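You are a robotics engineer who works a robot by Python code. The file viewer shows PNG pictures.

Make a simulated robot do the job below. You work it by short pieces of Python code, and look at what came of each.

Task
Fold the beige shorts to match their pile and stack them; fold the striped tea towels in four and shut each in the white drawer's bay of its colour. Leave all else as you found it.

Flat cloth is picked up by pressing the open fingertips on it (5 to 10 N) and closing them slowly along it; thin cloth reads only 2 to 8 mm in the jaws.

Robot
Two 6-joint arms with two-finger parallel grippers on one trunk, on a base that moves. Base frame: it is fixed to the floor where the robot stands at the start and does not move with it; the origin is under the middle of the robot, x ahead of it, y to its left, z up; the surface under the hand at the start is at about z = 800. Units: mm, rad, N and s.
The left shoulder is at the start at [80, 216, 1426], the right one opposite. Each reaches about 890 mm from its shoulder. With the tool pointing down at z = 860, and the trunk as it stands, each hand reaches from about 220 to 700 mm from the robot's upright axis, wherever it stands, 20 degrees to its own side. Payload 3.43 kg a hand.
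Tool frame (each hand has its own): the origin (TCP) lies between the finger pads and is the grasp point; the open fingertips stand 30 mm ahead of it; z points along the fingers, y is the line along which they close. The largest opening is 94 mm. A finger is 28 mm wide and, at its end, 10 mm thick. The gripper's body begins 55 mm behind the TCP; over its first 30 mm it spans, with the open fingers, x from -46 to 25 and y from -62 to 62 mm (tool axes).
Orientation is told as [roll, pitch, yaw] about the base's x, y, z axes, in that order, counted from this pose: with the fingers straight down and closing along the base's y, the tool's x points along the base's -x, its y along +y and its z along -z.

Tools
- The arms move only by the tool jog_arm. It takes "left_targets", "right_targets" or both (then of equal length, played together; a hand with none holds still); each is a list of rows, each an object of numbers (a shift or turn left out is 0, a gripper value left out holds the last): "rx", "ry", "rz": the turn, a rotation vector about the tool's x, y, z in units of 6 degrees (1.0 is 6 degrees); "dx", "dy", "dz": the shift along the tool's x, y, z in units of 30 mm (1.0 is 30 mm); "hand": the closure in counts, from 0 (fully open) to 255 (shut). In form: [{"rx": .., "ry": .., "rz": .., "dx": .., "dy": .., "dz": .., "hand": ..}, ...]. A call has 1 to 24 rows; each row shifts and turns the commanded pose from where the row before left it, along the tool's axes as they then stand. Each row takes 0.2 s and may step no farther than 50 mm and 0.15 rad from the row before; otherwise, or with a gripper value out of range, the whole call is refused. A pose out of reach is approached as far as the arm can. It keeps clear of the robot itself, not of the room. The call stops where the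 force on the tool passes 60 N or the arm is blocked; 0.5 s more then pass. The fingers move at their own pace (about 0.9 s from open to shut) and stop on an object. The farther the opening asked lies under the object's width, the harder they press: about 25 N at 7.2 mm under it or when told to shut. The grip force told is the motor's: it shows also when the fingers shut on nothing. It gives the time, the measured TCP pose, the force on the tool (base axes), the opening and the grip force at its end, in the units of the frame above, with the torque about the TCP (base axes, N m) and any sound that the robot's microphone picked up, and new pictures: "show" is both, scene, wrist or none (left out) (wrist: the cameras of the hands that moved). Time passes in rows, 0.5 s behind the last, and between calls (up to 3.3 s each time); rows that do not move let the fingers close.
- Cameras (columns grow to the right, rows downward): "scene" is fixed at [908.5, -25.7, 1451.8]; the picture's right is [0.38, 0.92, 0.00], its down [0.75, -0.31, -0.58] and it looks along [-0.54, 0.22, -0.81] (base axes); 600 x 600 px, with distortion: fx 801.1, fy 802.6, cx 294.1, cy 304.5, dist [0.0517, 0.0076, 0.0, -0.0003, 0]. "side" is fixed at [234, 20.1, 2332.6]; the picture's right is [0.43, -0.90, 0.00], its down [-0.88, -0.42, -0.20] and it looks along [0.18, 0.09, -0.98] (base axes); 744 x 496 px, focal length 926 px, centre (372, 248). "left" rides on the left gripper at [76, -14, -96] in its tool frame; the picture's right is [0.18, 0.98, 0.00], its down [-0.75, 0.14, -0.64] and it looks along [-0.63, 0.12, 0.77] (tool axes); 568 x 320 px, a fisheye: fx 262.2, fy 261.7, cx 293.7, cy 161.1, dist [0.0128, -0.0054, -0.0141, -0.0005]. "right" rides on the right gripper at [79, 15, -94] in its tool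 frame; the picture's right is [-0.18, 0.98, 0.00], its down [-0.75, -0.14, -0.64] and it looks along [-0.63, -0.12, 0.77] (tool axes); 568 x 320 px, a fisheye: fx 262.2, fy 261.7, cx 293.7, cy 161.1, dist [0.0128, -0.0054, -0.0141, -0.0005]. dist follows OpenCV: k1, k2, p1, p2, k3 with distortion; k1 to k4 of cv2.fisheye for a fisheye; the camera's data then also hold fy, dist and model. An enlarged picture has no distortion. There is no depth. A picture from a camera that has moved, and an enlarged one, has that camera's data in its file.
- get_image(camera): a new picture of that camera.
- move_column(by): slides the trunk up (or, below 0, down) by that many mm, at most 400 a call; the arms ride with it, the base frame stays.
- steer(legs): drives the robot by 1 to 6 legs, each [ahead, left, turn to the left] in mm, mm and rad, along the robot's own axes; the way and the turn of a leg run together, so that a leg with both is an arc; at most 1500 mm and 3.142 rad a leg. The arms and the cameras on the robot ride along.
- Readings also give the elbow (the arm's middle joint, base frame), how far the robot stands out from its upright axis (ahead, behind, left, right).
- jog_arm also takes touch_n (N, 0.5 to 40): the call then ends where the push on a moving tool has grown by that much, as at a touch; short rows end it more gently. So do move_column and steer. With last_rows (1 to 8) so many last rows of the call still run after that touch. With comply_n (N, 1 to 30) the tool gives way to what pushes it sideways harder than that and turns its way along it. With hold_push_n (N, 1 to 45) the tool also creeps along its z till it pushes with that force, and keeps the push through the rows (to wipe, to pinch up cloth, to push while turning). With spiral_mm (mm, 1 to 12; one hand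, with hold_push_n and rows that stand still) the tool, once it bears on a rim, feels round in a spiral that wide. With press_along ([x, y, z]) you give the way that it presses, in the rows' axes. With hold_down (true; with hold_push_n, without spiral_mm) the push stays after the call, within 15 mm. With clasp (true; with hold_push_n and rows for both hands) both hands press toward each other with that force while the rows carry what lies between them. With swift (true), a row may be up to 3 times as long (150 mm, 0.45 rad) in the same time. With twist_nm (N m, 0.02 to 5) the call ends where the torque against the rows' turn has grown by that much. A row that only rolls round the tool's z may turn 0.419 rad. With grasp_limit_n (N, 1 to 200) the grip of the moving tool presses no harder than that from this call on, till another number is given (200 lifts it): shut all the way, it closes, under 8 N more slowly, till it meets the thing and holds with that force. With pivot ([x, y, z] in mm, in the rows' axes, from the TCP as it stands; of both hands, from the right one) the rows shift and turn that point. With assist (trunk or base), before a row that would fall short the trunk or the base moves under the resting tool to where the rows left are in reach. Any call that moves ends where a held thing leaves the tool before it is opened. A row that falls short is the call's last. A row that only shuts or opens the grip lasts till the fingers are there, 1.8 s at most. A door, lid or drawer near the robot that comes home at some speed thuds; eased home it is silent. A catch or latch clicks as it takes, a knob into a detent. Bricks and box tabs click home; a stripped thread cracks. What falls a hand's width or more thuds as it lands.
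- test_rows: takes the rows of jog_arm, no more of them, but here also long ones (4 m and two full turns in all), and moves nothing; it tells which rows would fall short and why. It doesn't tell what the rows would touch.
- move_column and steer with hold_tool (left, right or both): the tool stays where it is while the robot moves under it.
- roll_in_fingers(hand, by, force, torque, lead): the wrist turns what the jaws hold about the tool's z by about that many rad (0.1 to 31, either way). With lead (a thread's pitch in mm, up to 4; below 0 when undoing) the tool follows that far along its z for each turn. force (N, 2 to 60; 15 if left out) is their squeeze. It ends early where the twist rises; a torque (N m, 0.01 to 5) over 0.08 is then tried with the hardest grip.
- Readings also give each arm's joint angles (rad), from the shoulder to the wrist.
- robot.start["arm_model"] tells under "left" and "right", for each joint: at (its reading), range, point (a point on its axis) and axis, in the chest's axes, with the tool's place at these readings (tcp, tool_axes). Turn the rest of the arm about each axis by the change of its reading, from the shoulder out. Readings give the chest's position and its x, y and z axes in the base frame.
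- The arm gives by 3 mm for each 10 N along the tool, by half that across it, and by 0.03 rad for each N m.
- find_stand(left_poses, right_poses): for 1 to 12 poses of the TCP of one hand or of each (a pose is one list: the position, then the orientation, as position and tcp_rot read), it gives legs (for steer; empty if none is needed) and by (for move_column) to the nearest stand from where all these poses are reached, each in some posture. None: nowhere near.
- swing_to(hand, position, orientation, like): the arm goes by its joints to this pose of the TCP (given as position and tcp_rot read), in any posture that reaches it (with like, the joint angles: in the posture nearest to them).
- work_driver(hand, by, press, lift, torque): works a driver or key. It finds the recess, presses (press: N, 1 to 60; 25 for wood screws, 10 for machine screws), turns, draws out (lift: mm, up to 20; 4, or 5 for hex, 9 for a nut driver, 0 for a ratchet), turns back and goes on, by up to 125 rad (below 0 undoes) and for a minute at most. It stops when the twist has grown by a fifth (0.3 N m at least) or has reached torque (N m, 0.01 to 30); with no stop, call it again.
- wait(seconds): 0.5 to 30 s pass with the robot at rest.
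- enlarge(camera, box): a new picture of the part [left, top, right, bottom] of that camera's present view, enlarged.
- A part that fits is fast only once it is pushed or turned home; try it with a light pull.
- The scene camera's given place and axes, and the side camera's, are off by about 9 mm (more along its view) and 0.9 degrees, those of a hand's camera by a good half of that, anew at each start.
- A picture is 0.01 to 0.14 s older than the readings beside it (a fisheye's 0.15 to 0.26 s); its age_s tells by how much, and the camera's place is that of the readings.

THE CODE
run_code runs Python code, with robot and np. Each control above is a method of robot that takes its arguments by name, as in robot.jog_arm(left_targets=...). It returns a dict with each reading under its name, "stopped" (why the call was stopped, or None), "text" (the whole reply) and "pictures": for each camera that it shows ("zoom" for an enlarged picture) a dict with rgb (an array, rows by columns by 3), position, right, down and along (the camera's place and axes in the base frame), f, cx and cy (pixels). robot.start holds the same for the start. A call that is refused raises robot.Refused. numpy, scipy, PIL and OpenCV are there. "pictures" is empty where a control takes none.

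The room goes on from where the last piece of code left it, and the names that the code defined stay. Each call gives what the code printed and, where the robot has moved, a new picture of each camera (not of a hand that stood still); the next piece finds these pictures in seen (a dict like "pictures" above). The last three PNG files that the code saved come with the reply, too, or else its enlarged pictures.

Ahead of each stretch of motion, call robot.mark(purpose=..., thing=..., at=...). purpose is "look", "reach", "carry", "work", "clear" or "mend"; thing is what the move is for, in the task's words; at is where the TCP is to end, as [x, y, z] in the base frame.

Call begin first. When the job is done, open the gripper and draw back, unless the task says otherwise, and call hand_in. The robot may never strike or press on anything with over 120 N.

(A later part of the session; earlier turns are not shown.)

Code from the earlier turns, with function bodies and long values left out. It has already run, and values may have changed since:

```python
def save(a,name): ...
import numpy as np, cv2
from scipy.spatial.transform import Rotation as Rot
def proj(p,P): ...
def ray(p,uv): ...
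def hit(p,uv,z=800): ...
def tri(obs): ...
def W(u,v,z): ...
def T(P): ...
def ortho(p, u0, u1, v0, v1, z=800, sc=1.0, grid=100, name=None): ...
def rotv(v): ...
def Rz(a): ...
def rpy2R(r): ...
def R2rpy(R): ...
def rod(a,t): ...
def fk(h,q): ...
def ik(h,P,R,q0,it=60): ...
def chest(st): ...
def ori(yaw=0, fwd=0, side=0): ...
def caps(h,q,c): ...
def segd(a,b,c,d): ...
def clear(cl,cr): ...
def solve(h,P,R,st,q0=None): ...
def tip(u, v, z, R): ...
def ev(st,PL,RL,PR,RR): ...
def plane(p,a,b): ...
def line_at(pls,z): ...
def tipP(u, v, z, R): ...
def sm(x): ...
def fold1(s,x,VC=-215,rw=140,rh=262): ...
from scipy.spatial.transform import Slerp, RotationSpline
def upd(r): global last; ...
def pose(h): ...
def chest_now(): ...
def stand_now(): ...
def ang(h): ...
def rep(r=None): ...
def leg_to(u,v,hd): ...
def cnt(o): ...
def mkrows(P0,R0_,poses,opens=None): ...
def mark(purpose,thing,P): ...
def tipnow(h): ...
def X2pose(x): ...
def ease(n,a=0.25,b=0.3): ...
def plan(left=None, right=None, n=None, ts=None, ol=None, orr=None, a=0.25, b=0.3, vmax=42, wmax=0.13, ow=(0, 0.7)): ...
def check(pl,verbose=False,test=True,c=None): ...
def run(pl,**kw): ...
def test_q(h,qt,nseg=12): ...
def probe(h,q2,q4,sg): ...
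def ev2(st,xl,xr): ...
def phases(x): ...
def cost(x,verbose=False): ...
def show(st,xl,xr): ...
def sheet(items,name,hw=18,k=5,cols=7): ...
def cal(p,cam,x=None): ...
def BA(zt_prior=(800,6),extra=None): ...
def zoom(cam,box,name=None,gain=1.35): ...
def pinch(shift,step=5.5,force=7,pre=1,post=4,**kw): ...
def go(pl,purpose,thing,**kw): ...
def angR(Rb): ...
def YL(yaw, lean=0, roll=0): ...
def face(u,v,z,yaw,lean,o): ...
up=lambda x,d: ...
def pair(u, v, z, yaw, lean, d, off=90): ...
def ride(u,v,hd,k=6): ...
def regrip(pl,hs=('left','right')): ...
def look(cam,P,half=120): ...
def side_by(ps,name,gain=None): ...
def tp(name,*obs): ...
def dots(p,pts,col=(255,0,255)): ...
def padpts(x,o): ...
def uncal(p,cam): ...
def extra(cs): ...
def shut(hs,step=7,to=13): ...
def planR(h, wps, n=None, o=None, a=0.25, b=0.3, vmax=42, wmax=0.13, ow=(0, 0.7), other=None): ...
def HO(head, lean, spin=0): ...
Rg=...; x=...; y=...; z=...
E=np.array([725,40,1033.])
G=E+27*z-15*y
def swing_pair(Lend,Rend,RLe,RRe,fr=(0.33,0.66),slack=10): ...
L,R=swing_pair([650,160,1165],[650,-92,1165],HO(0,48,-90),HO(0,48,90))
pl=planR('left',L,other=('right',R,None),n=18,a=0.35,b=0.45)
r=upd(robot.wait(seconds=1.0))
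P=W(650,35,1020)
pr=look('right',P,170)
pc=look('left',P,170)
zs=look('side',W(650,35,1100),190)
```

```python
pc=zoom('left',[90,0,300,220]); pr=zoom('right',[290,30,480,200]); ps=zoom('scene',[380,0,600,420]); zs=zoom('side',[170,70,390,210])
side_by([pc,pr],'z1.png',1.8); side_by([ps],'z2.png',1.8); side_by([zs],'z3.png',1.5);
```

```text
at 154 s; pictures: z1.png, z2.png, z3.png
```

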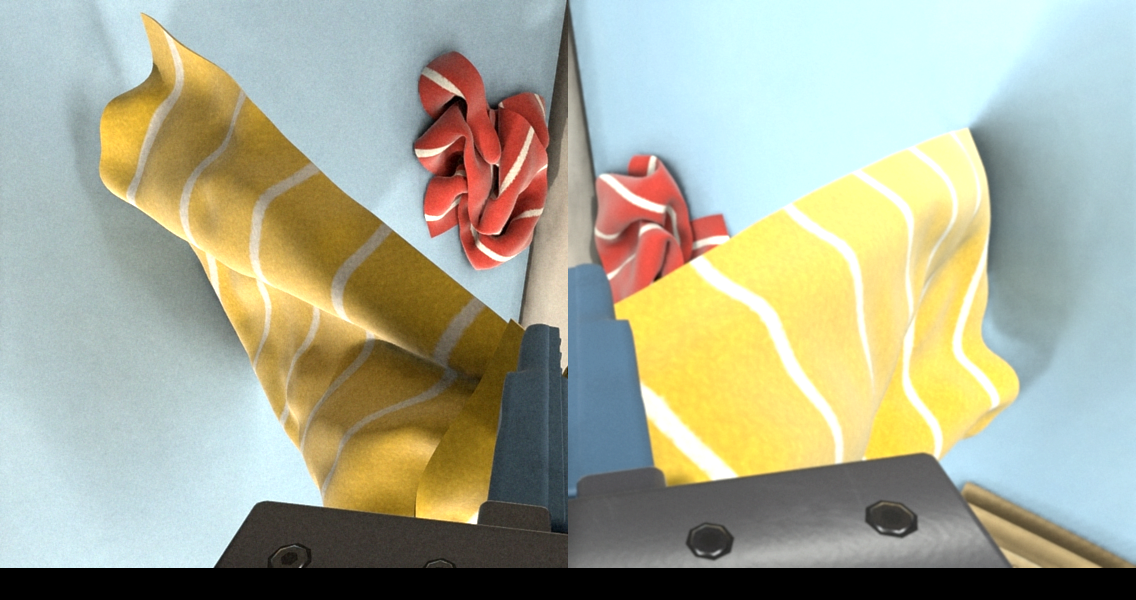

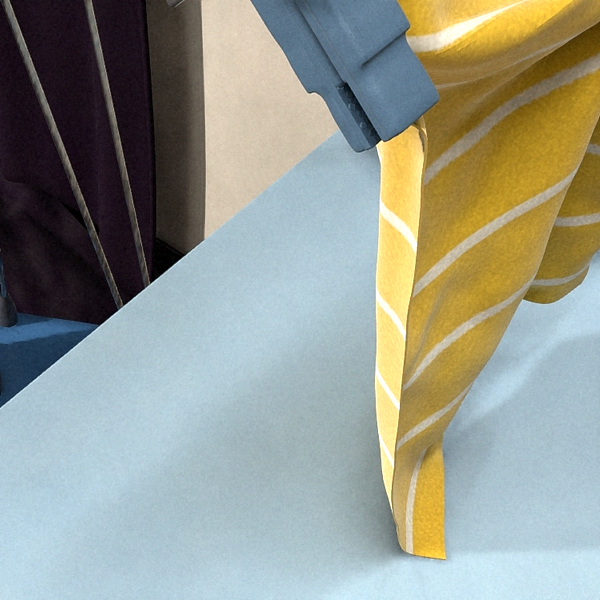

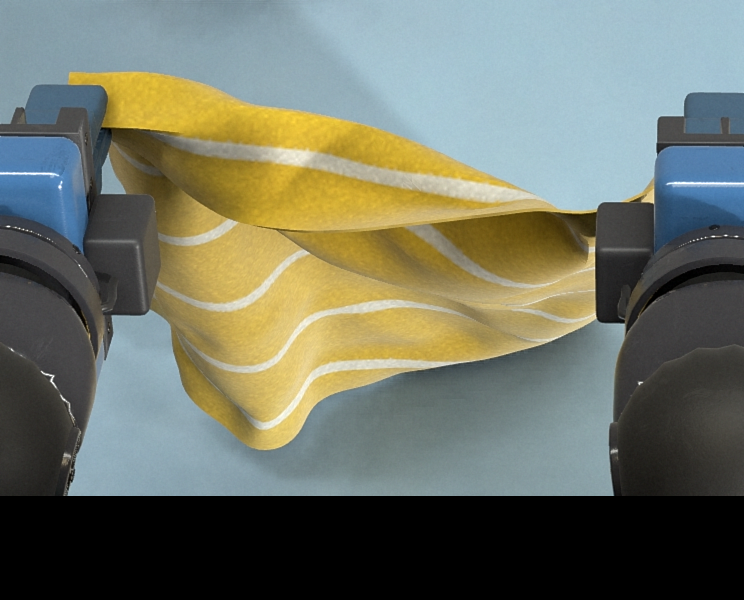

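```python
tp('BR',(ps,(445,558)),(pr,(969-568,128)))
tp('BR alt',(ps,(403,553)),(pr,(969-568,128)))
for a_,b_ in [((416,247),(697,262)),((406,332),(788,207)),((399,402),(855,172)),((394,460),(915,147))]: tp('edge stripe',(ps,a_),(pr,(b_[0]-568,b_[1])))
tp('bulge',(pc,(100,130)),(zs,(268,449)),(pr,(1019-568,380)))
print('BL ray',[T(hit(pc,(142,12),z)) for z in (820,850,880)])
for uv in [(168,37),(243,92),(313,168),(388,227),(478,300)]:
    D_=ray(pc,uv); o=pc['position']; t=(172-T(o)[1])/T(D_)[1]; print(T(o+t*D_))
```

```text
BR [700.  -18.4 788.8] [8.5, 8.5]
BR alt [685.9 -35.4 811.5] [2.5, 2.5]
edge stripe [ 661.5  -78.3 1101.6] [0.6, 0.6]
edge stripe [ 664.9  -74.2 1044.6] [0.2, 0.2]
edge stripe [668.4 -68.1 987.8] [0.6, 0.6]
edge stripe [670.5 -58.9 926.6] [0.3, 0.3]
bulge [617.5 138.4 791.7] [7.0, 12.2, 6.1]
BL ray [array([655.2, 209.9, 820. ]), array([647.4, 211.6, 850. ]), array([639.6, 213.4, 880. ])]
[763.5 172.  472.3]
[712.5 172.  788.2]
[663.1 172.  988.2]
[ 650.9  172.  1069.9]
[ 640.4  172.  1135.2]
at 154 s; pictures: none, as the robot has not moved
```

```python
mark('carry','yellow tea towel',pose('right')[0]+W(0,-420,0))
r=upd(robot.steer(legs=[leg_to(105,-350,0)])); 
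r=upd(robot.wait(seconds=0.5)); rep(r)
l=tipnow('left'); rr=tipnow('right')
pl=planR('left',[(660,l[1]+14,1140,HO(0,45,-90))],other=('right',[(660,rr[1]-4,1168,HO(0,45,90))],None),n=5); r=go(pl,'work','yellow tea towel')
zs=zoom('side',[470,70,720,230]); pc=zoom('left',[90,0,300,220]); pr=zoom('right',[290,30,480,200])
side_by([pc,pr],'z1.png',1.8); side_by([zs],'z3.png',1.5);
```

```text
stopped: None
t 158.2 stand u 105 v -345 hd 0.2 H 1460
left tip [ 645.8 -252.4 1165.1] ang [-89.6  48.2   0.1] F [-0.5  0.1  1. ] open 4.1 grip 25.3 q [-0.412, 0.113, 0.0, 2.323, -0.304, -1.635, -1.306]
right tip [ 645.7 -504.1 1165.6] ang [90.6 48.2  0.4] F [-4.2 -0.6  1.5] open 5.0 grip 25.2 q [-0.188, 0.063, 0.0, 2.391, -0.14, -1.621, -1.456]
rows 5 step 8 turn 0.01 clear 158
  left {'err': 0.04, 'marg': 0.25, 'elbow': 2.25, 'wrist': 1.61, 'wallv': 682.17, 'wallu': 327.62, 'lowarm': 1052.44, 'dq': 0.02} [-0.34, 0.12, 0.0, 2.25, -0.24, -1.61, -1.34]
  right {'err': 0.03, 'marg': 0.18, 'elbow': 2.34, 'wrist': 1.63, 'wallv': 1061.86, 'wallu': 327.61, 'lowarm': 1049.43, 'dq': 0.02} [-0.16, 0.14, 0.0, 2.34, -0.12, -1.7, -1.47]
stopped: None
t 160.3 stand u 106 v -345 hd 0.2 H 1460
left tip [ 659.8 -237.5 1139.9] ang [-89.7  45.1   0.2] F [-1.2  0.5  0.5] open 4.1 grip 24.5 q [-0.346, 0.117, 0.0, 2.251, -0.243, -1.611, -1.332]
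right tip [ 660.6 -508.1 1168.7] ang [90.  45.2  0.1] F [0.5 4.6 9.4] open 5.3 grip 25.8 q [-0.162, 0.141, 0.0, 2.339, -0.119, -1.698, -1.466]
at 161 s; pictures: scene, right, left, side, z1.png, z3.png
```

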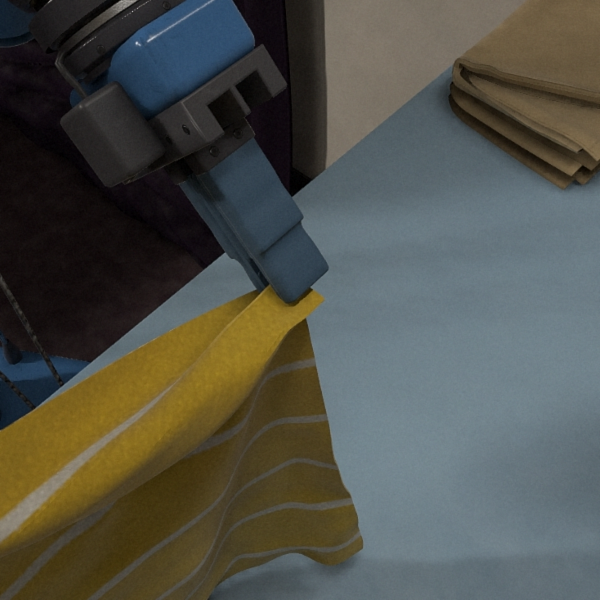

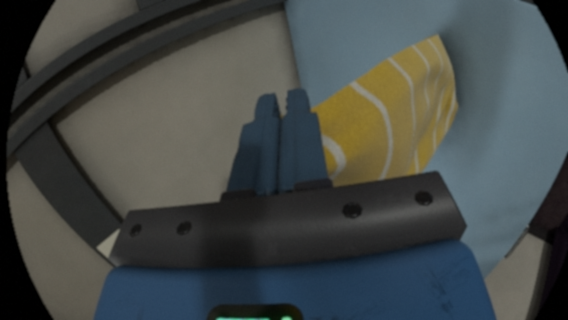

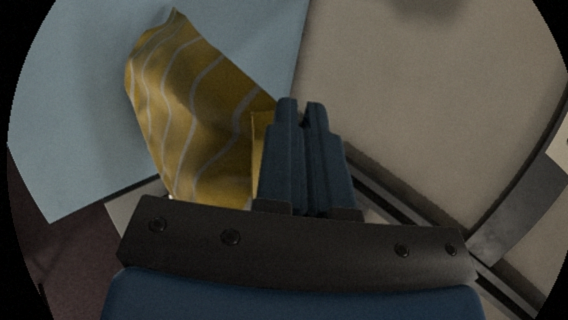

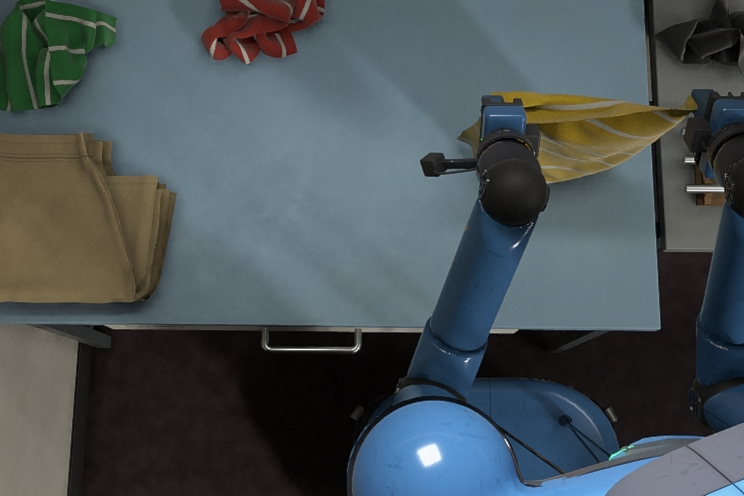

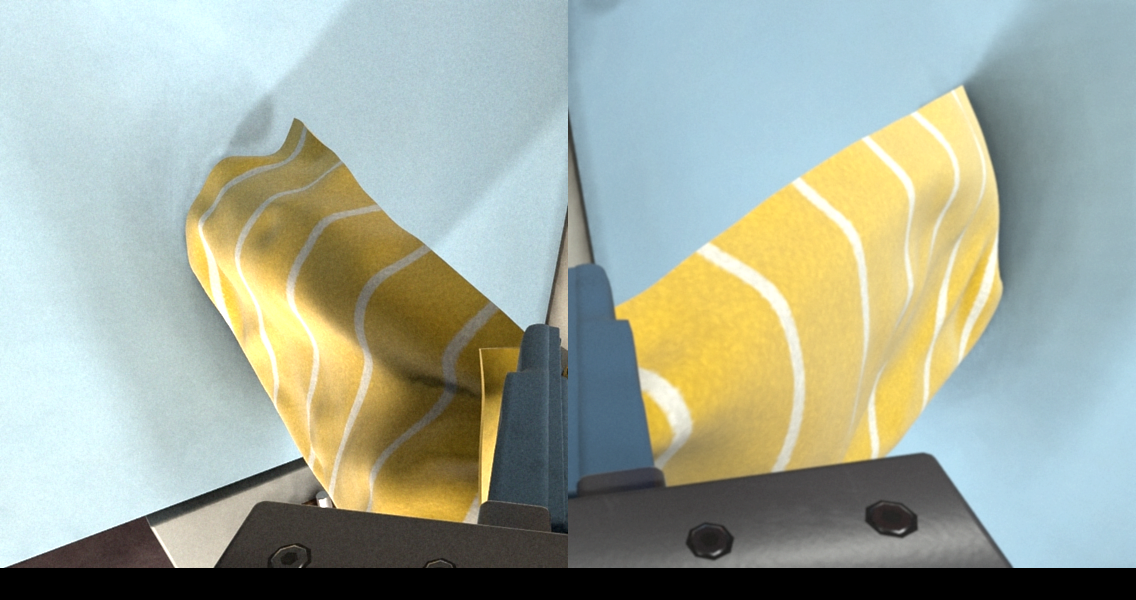

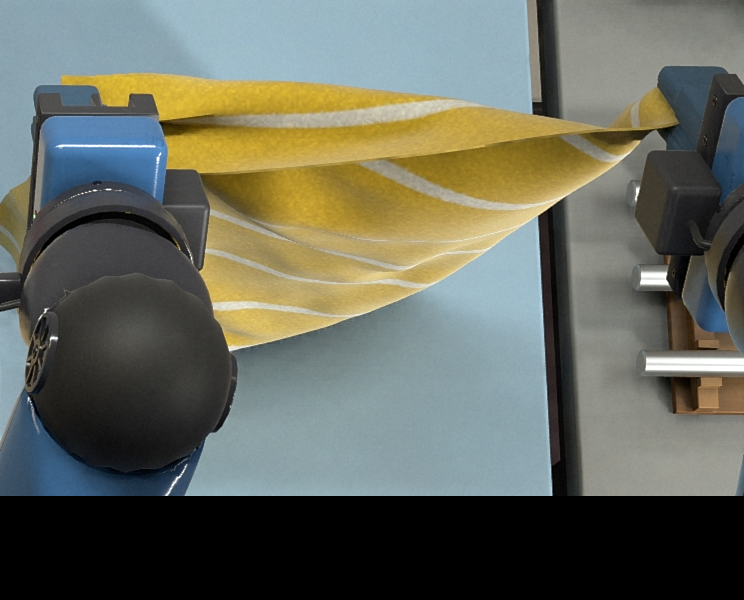

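```python
r=upd(robot.wait(seconds=0.6)); print(r['text'])
a=zoom('left',[100,200,400,320]); b=zoom('side',[560,0,744,496]); side_by([a,b],'z1.png',1.8);
```

```text
time_s: 164.7
left_position: [679.2, 52.8, 1161.2]
left_tcp_rot: [0.787, 0.0, -1.133]
left_contact_force: [-1.6, -0.1, 0.6]
left_mean force: [-1.38, -0.01, 0.7]
left_moment: [0.07, -0.29, -0.28]
left_opening: 4.1
left_grip_force: 24.9
left_joint angles: [-0.346, 0.117, 0.0, 2.251, -0.243, -1.611, -1.332]
left_elbow: [300.1, -32.0, 1105.0]
right_position: [793.6, -192.5, 1189.8]
right_tcp_rot: [-0.787, 0.0, 2.002]
right_contact_force: [-2.7, -0.4, 0.6]
right_mean force: [-2.67, -0.39, 0.56]
right_moment: [-0.1, -0.31, 0.16]
right_opening: 5.3
right_grip_force: 25.0
right_joint angles: [-0.164, 0.141, 0.0, 2.339, -0.12, -1.7, -1.466]
right_elbow: [477.0, -380.0, 1107.0]
trunk travel left (down, up): [-792.0, 48.0]
robot x, y, heading: [240.1, -269.0, 0.438]
stands out: [560.0, 410.0, 360.0, 340.0]
chest position: [240.5, -268.3, 1460.1]
chest axes: [[0.9058, 0.4236, -0.0002], [-0.4236, 0.9058, 0.0], [0.0002, 0.0001, 1.0]]
at 165 s; pictures: scene, side, z1.png
```

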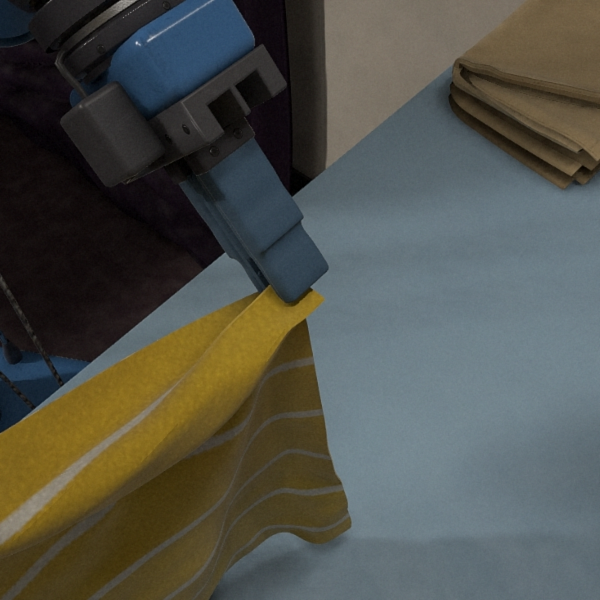

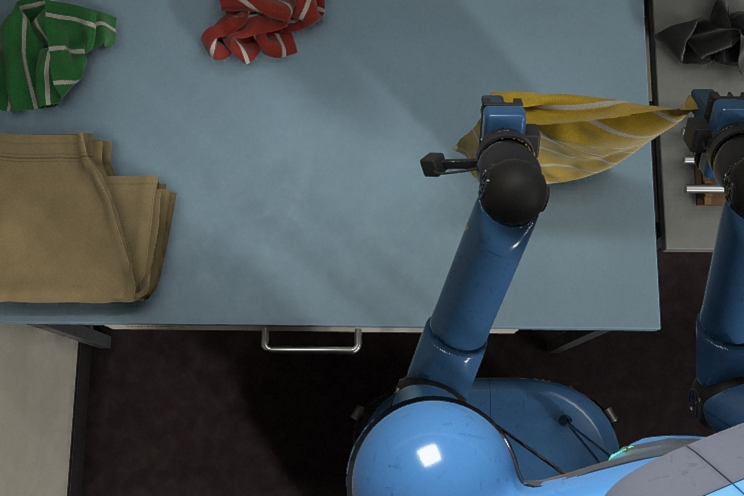

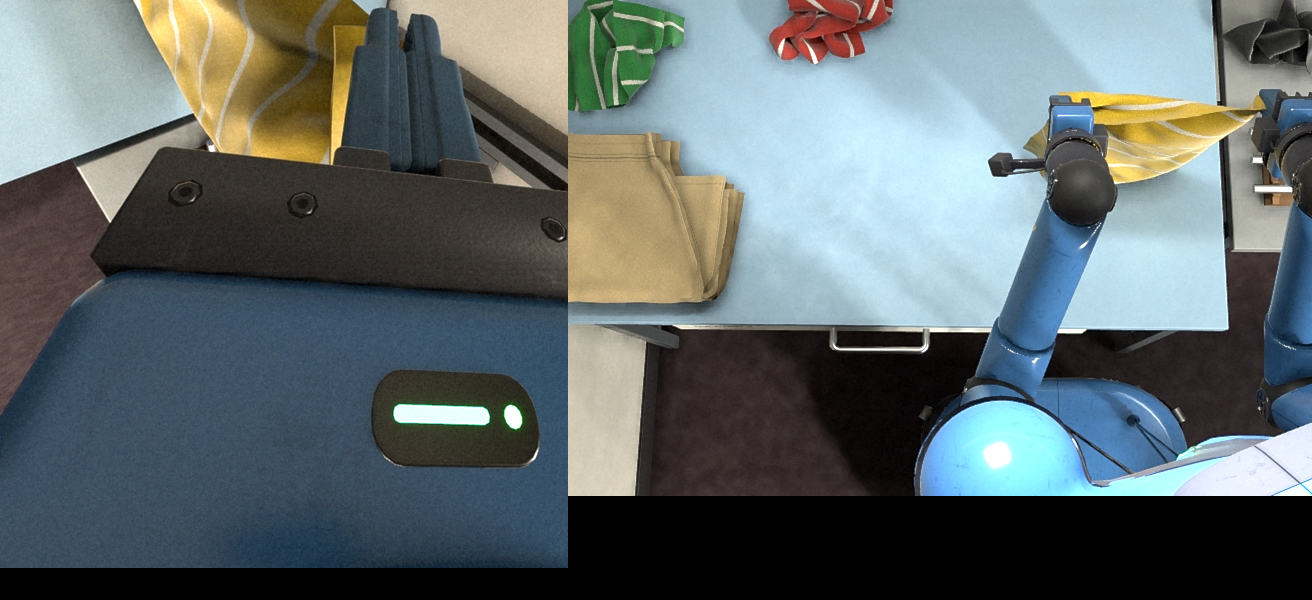

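```python
vl,vr=-233,-509
def two(u,z,lean,dz=0,du=0,vl_=None,vr_=None):
    return (u+du,vl if vl_ is None else vl_,z+dz,HO(0,lean,-90)),(u,vr if vr_ is None else vr_,z,HO(0,lean,90))
ws=[two(655,1132,40,-26),two(590,1072,30,-26),two(490,995,16,-22,8),two(390,935,3,-16,16)]
pl=planR('left',[w[0] for w in ws],other=('right',[w[1] for w in ws],None),n=17); r=go(pl,'work','yellow tea towel')
zs=zoom('side',[420,130,690,330]); im=ortho(zs,380,760,-580,-150,z=802,sc=1.8,grid=50); save(np.clip(im*1.35,0,255),'o1.png')
pc=zoom('left',[200,0,520,220]); pr=zoom('right',[60,0,380,220]); side_by([pc,pr],'z1.png',1.6);
```

```text
rows 17 step 28 turn 0.05 clear 176
  left {'err': 0.04, 'marg': 0.22, 'elbow': 2.17, 'wrist': 1.61, 'wallv': 645.0, 'wallu': 327.69, 'lowarm': 985.03, 'dq': 0.05} [-0.47, -0.33, 0.0, 2.17, -0.02, -1.79, -1.11]
  right {'err': 0.03, 'marg': 0.2, 'elbow': 2.27, 'wrist': 1.7, 'wallv': 1065.09, 'wallu': 327.21, 'lowarm': 1001.03, 'dq': 0.05} [-0.26, -0.43, 0.0, 2.29, -0.01, -1.81, -1.32]
stopped: None
t 172.2 stand u 105 v -344 hd 0.2 H 1460
left tip [ 406.5 -233.3  919.4] ang [-90.5   2.9  -0. ] F [-0.1  2.1  0.2] open 3.8 grip 24.7 q [-0.466, -0.326, 0.0, 2.168, -0.023, -1.796, -1.122]
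right tip [ 389.  -509.7  935.2] ang [90.1  2.9  0. ] F [-0.9 -2.8 -1. ] open 5.0 grip 24.6 q [-0.253, -0.429, 0.0, 2.288, -0.014, -1.81, -1.319]
at 173 s; pictures: scene, right, left, side, o1.png, z1.png
```

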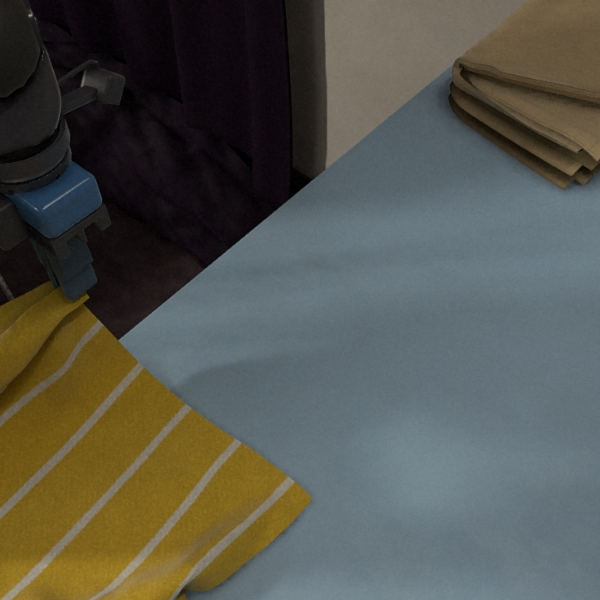

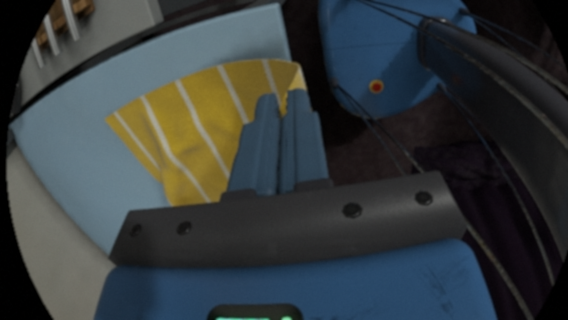

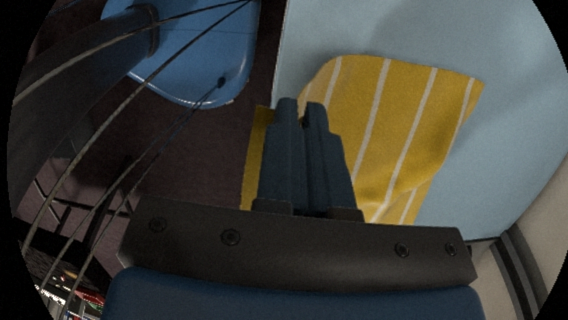

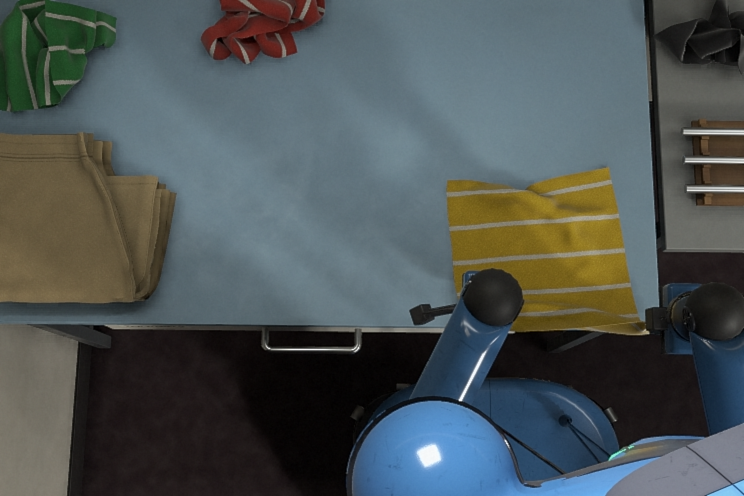

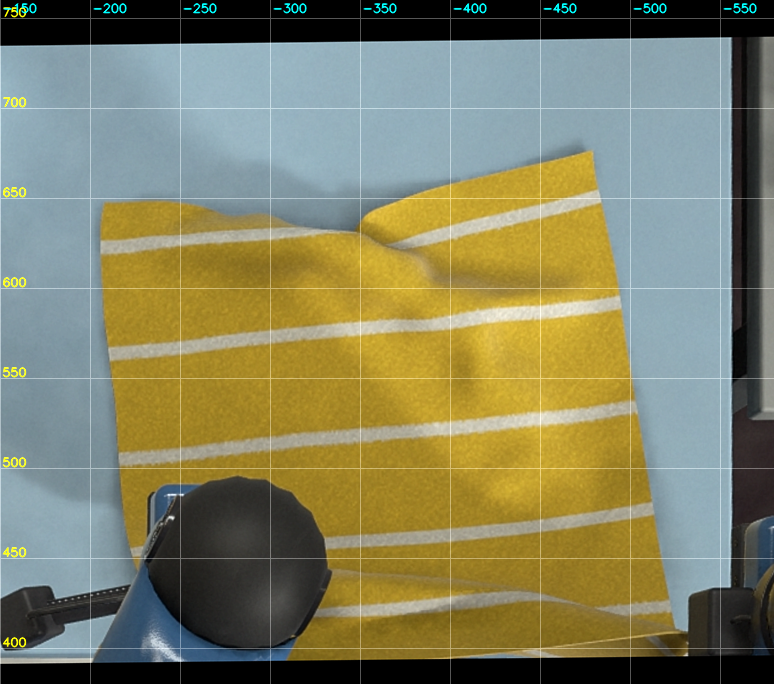

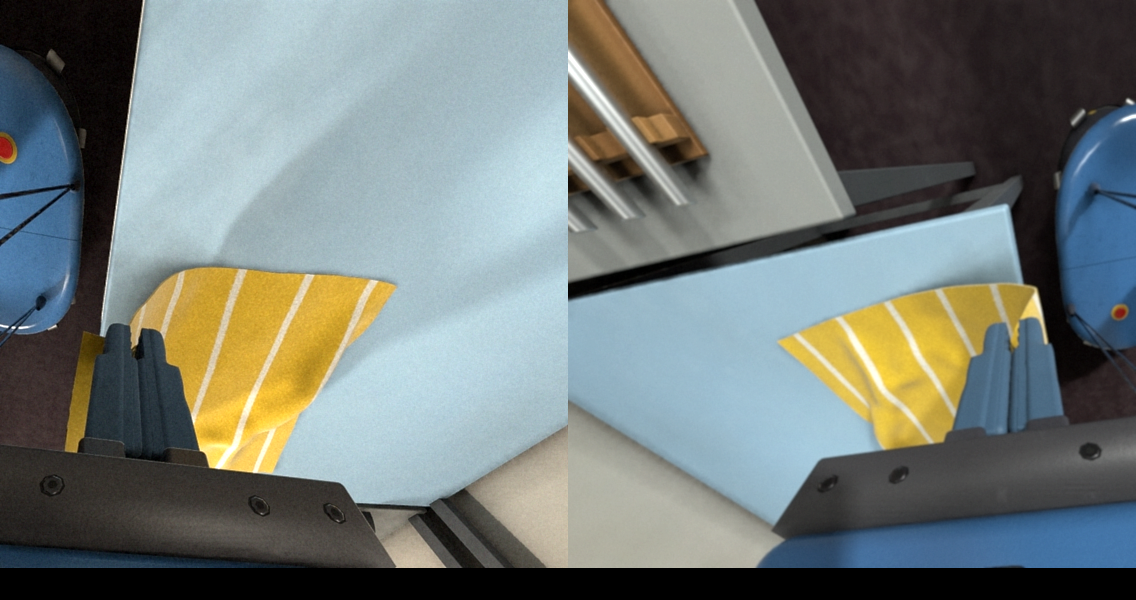

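```python
ps=zoom('scene',[60,440,330,600]); pc=zoom('left',[340,110,470,240]); pr=zoom('right',[90,100,230,220]); zs=zoom('side',[470,160,620,260])
side_by([pc,pr],'z1.png',1.6); side_by([ps,zs],'z2.png',1.7);
```

```text
at 177 s; pictures: z1.png, z2.png
```

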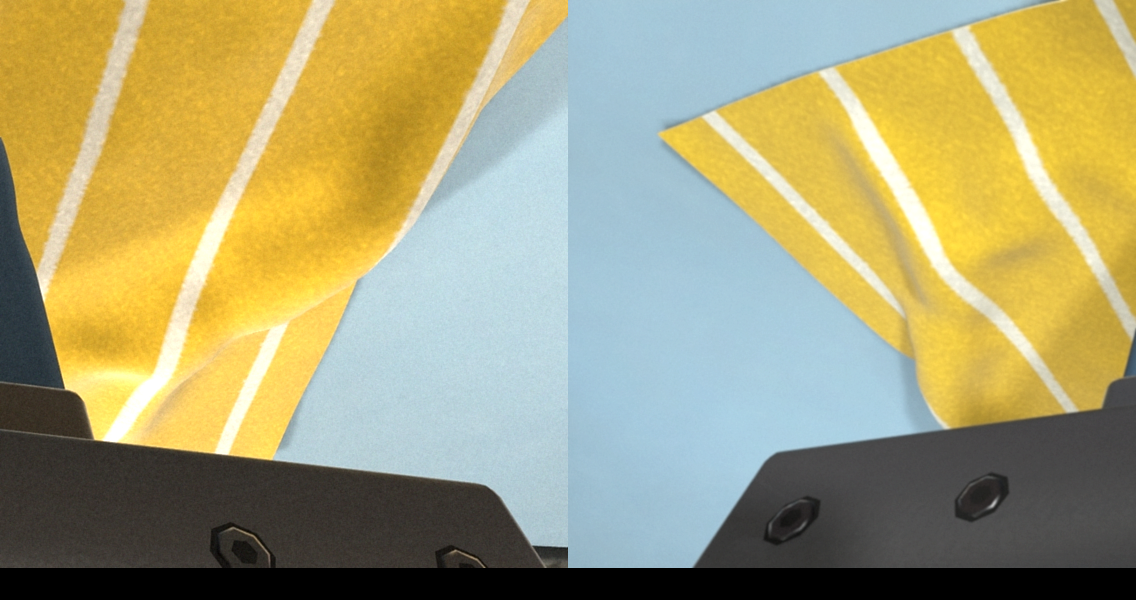

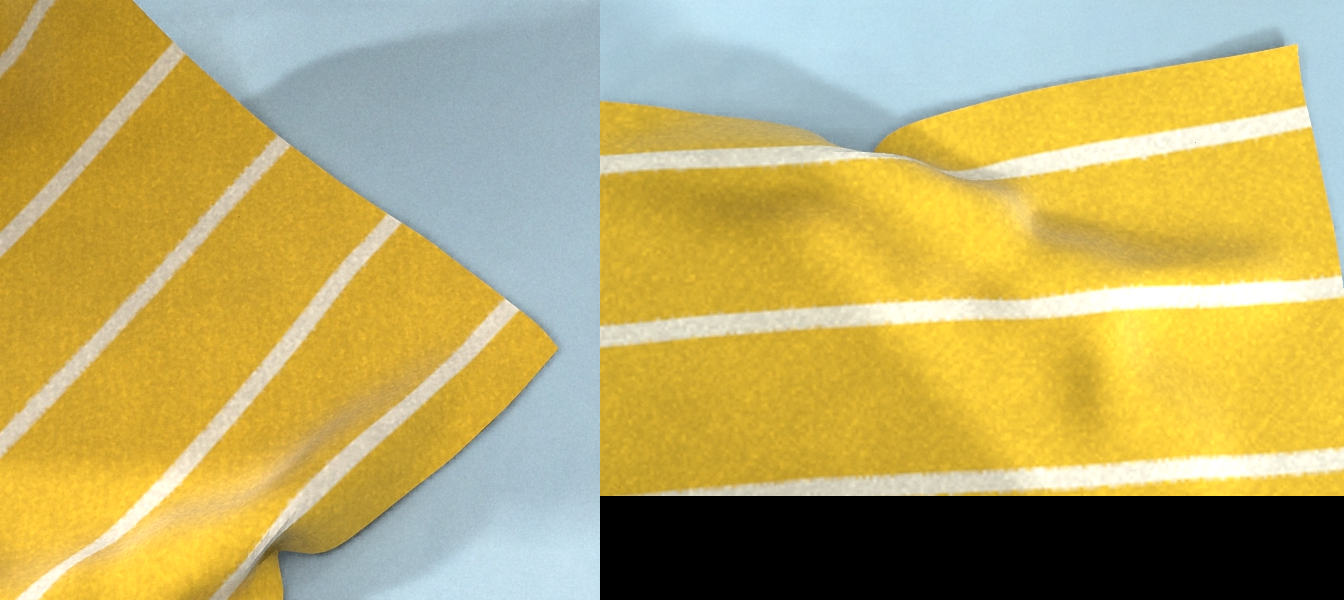

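```python
pl=planR('left',[(366,-231,921,HO(0,-3,-90))],other=('right',[(335,-508,940,HO(0,-4,90))],None),n=5); r=go(pl,'work','yellow tea towel')
zs=zoom('side',[420,130,690,330]); im=ortho(zs,380,760,-580,-150,z=802,sc=1.8,grid=50); save(np.clip(im*1.35,0,255),'o1.png')
pc=zoom('left',[200,0,520,220]); pr=zoom('right',[60,0,380,220]); side_by([pc,pr],'z1.png',1.6);
```

```text
rows 5 step 13 turn 0.03 clear 181
  left {'err': 0.03, 'marg': 0.13, 'elbow': 2.17, 'wrist': 1.81, 'wallv': 636.48, 'wallu': 533.13, 'lowarm': 986.32, 'dq': 0.02} [-0.49, -0.37, 0.0, 2.2, 0.03, -1.88, -1.08]
  right {'err': 0.0, 'marg': 0.1, 'elbow': 2.3, 'wrist': 1.82, 'wallv': 1065.0, 'wallu': 552.18, 'lowarm': 1002.63, 'dq': 0.03} [-0.3, -0.5, 0.0, 2.34, 0.02, -1.91, -1.26]
stopped: None
t 181.6 stand u 105 v -345 hd 0.2 H 1460
left tip [ 365.4 -231.2  920.9] ang [-89.5  -2.8  -0. ] F [ 0.6  2.5 -1.3] open 3.8 grip 25.0 q [-0.494, -0.374, 0.0, 2.206, 0.024, -1.876, -1.066]
right tip [ 335.3 -507.6  940.4] ang [89.7 -4.   0.1] F [-0.2 -0.2 -0.7] open 5.0 grip 25.3 q [-0.298, -0.501, 0.0, 2.346, 0.024, -1.911, -1.255]
at 182 s; pictures: scene, right, left, side, o1.png, z1.png
```

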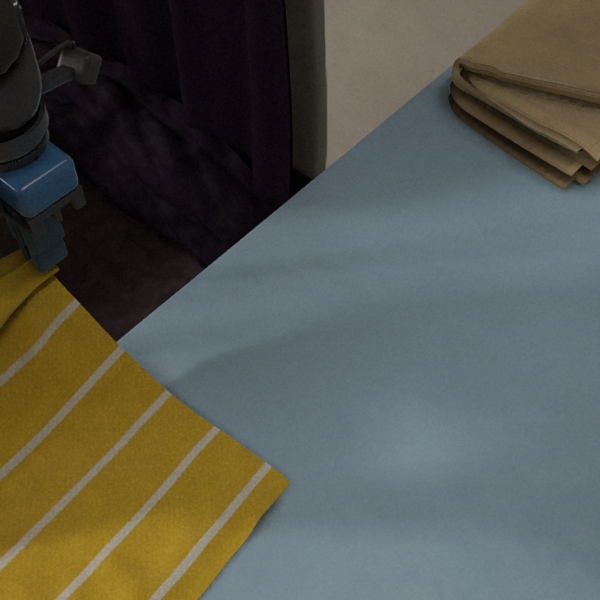

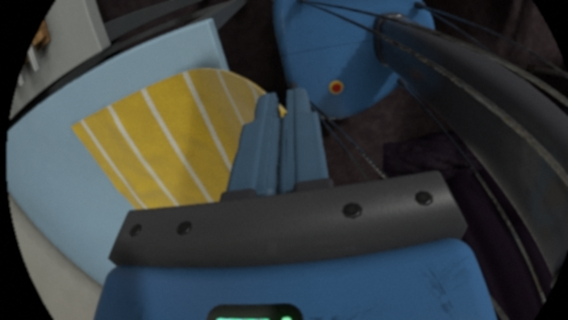

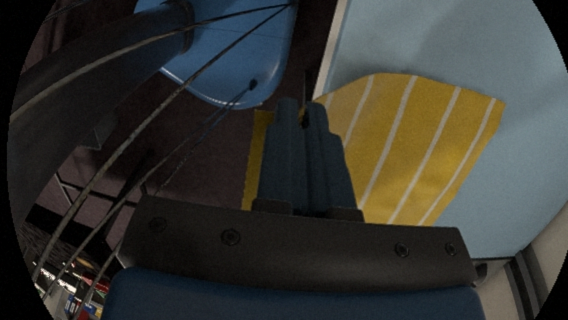

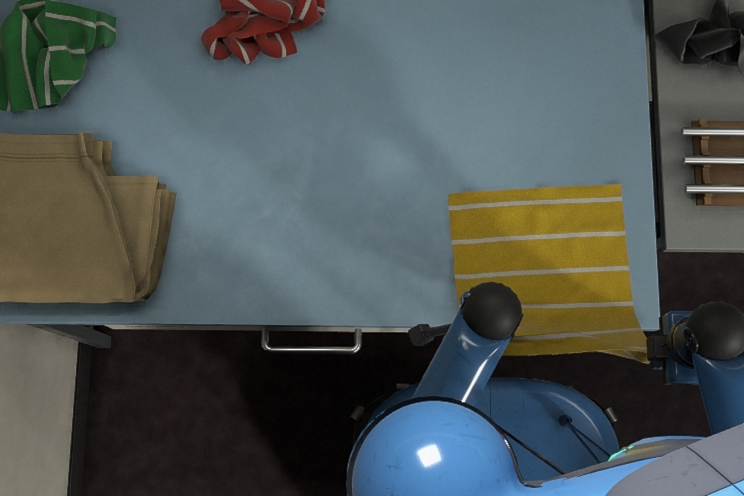

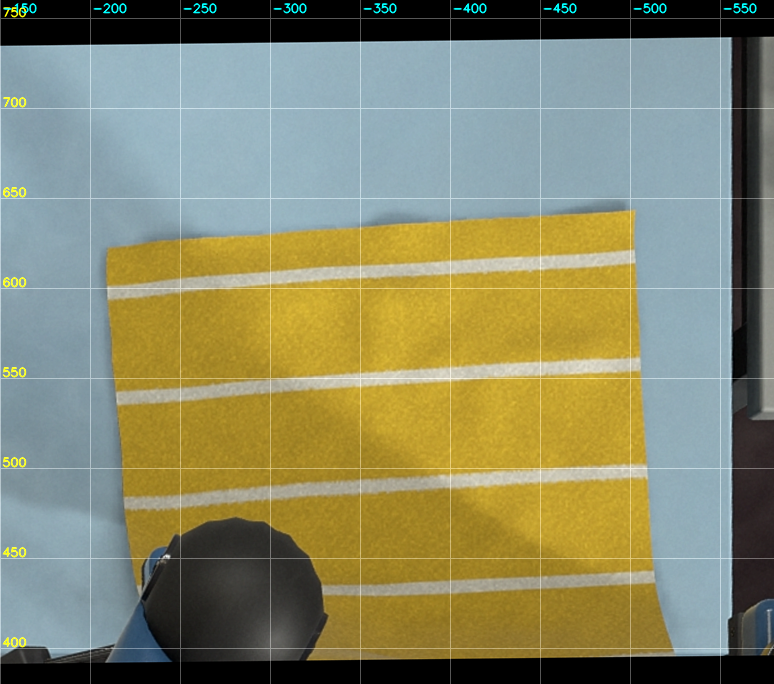

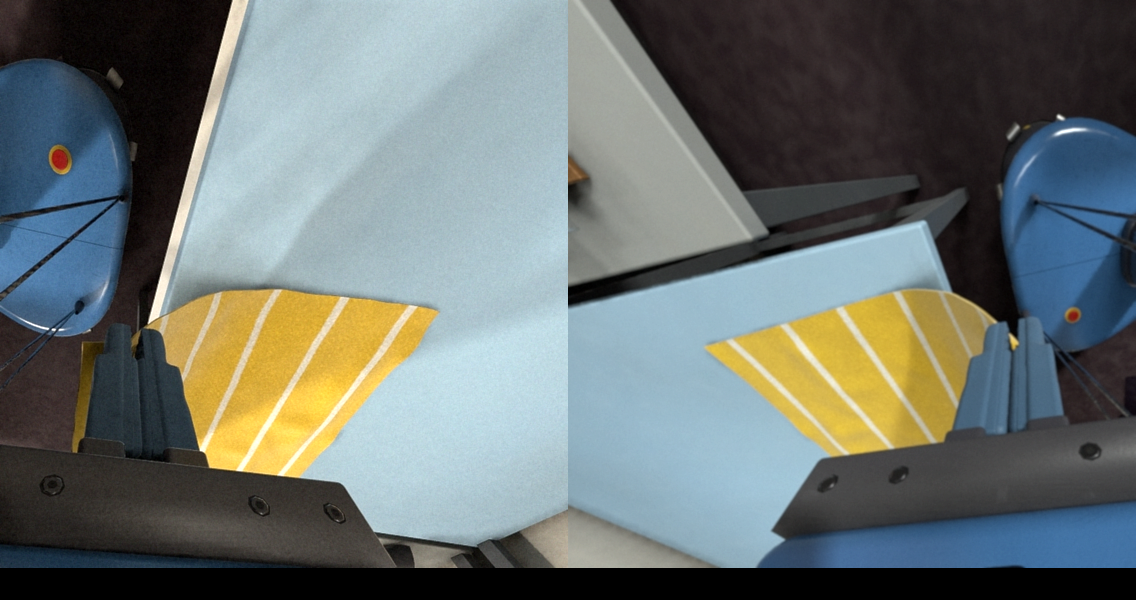

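```python
pr=zoom('right',[150,40,310,130]); pc=zoom('left',[280,50,440,130]); ps=zoom('scene',[10,230,210,430]); zs=zoom('side',[590,240,690,380])
side_by([pc,ps],'z1.png',1.7); side_by([pr,zs],'z2.png',1.6);
```

```text
at 186 s; pictures: z1.png, z2.png
```

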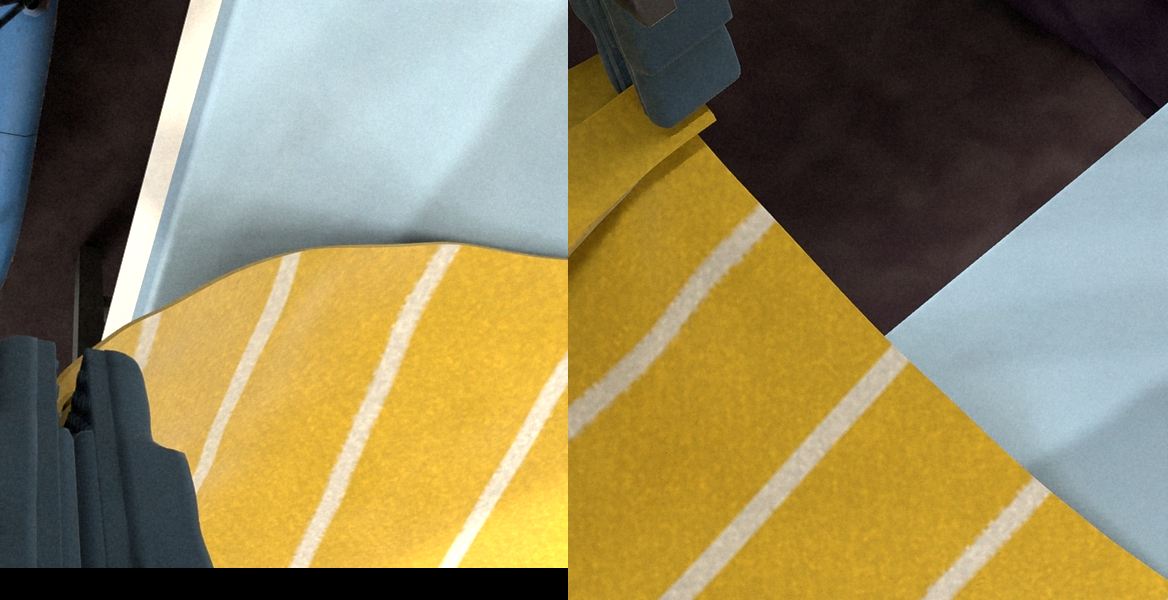

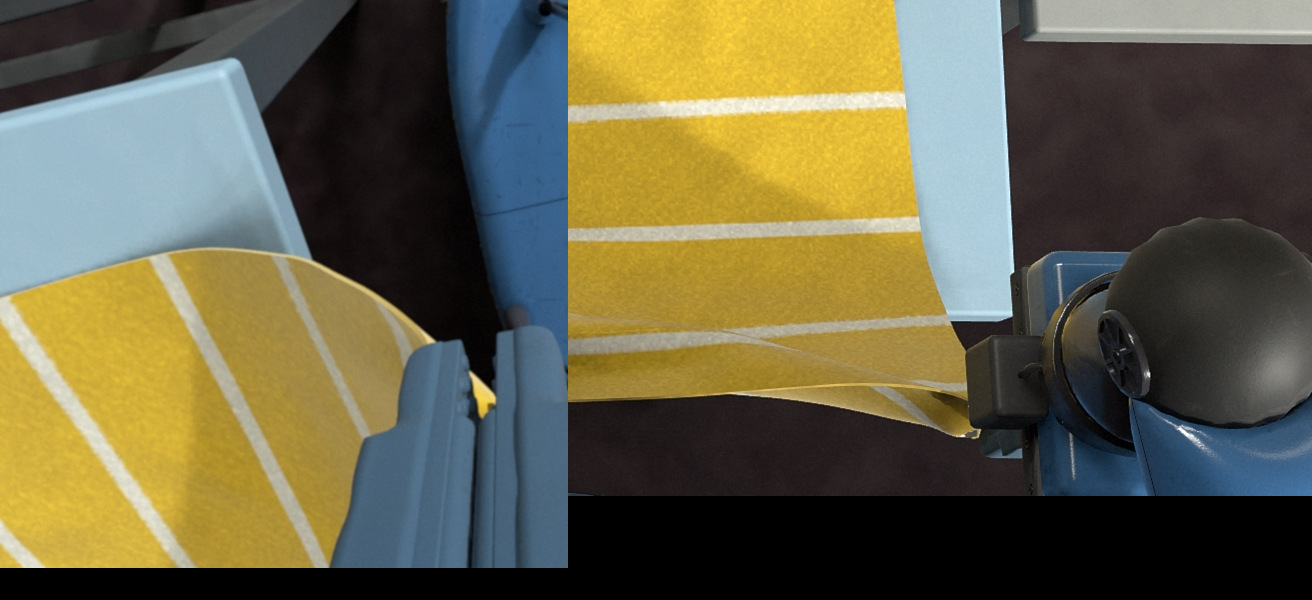

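```python
Ls=[tp('L',(pc,a_),(ps,(b_[0]-568,b_[1]))) for a_,b_ in [((450,243),(1040,482)),((291,253),(898,352)),((152,314),(764,211))]]
Rs=[tp('R',(pr,a_),(zs,(b_[0]-568,b_[1]))) for a_,b_ in [((2,297),(906,100)),((157,255),(921,224)),((281,256),(947,322)),((385,303),(968,387))]]
for S_,h in ((Ls,'left'),(Rs,'right')):
    S_=S_+[tipnow(h)[:3]]; print(h,[round(np.linalg.norm(a-b),1) for a,b in zip(S_,S_[1:])])
print('band end',T(hit(ps,(716-568,120),915)))
```

```text
L [ 479.1 -218.   803.2] [0.3, 0.3]
L [ 425.9 -223.   828.6] [0.2, 0.2]
L [ 385.7 -229.5  873.1] [0.1, 0.1]
R [ 498.6 -510.3  803.2] [0.9, 0.9]
R [ 439.9 -513.5  807.9] [1.6, 1.6]
R [ 391.7 -514.   839.9] [2.4, 2.4]
R [ 359.3 -509.6  880.6] [2.9, 2.9]
left [np.float64(59.2), np.float64(60.3), np.float64(52.0)]
right [np.float64(58.9), np.float64(57.9), np.float64(52.2), np.float64(64.5)]
band end [ 381.2 -231.1  915. ]
at 186 s; pictures: none, as the robot has not moved
```

```python
Lw=[(425,-226,912,HO(0,0,-88)),(483,-222,886,HO(3,-4,-90)),(517,-219,848,HO(4,-8,-90)),(531,-218,817,HO(4,-8,-90))]
Rw=[(440,-504,970,HO(0,4,92)),(545,-499,928,HO(3,0,90)),(598,-496,866,HO(4,-6,90)),(619,-494,815,HO(4,-10,90))]
pl=planR('left',Lw,other=('right',Rw,None),n=17,b=0.4); r=go(pl,'work','yellow tea towel')
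zs=zoom('side',[420,130,690,330]); im=ortho(zs,380,760,-580,-150,z=804,sc=1.8,grid=50); save(np.clip(im*1.35,0,255),'o1.png')
pc=zoom('left',[170,0,450,200]); pr=zoom('right',[140,0,420,200]); side_by([pc,pr],'z1.png',1.6); ps=zoom('scene',[60,330,330,600]); side_by([ps],'z2.png',1.8);
```

```text
rows 17 step 30 turn 0.04 clear 181
  left {'err': 0.02, 'marg': 0.13, 'elbow': 1.41, 'wrist': 1.65, 'wallv': 637.2, 'wallu': 383.88, 'lowarm': 879.08, 'dq': 0.09} [-0.23, 0.1, 0.0, 1.41, 0.04, -1.65, -1.28]
  right {'err': 0.04, 'marg': 0.05, 'elbow': 1.0, 'wrist': 1.56, 'wallv': 1047.31, 'wallu': 293.47, 'lowarm': 875.28, 'dq': 0.16} [-0.14, 0.39, 0.0, 1.0, 0.01, -1.56, -1.5]
stopped: None
t 193.4 stand u 105 v -345 hd 0.2 H 1460
left tip [ 531.3 -218.9  815.9] ang [-86.3  -8.4  -0.4] F [-1.   0.1  0.3] open 3.8 grip 24.5 q [-0.232, 0.108, 0.0, 1.405, 0.04, -1.653, -1.278]
right tip [ 619.2 -493.5  813.9] ang [94.1 -9.6 -0.9] F [-1.2 -0.7 -0.2] open 5.3 grip 24.5 q [-0.143, 0.389, 0.0, 1.004, 0.009, -1.56, -1.496]
at 194 s; pictures: scene, right, left, side, o1.png, z1.png, z2.png
```

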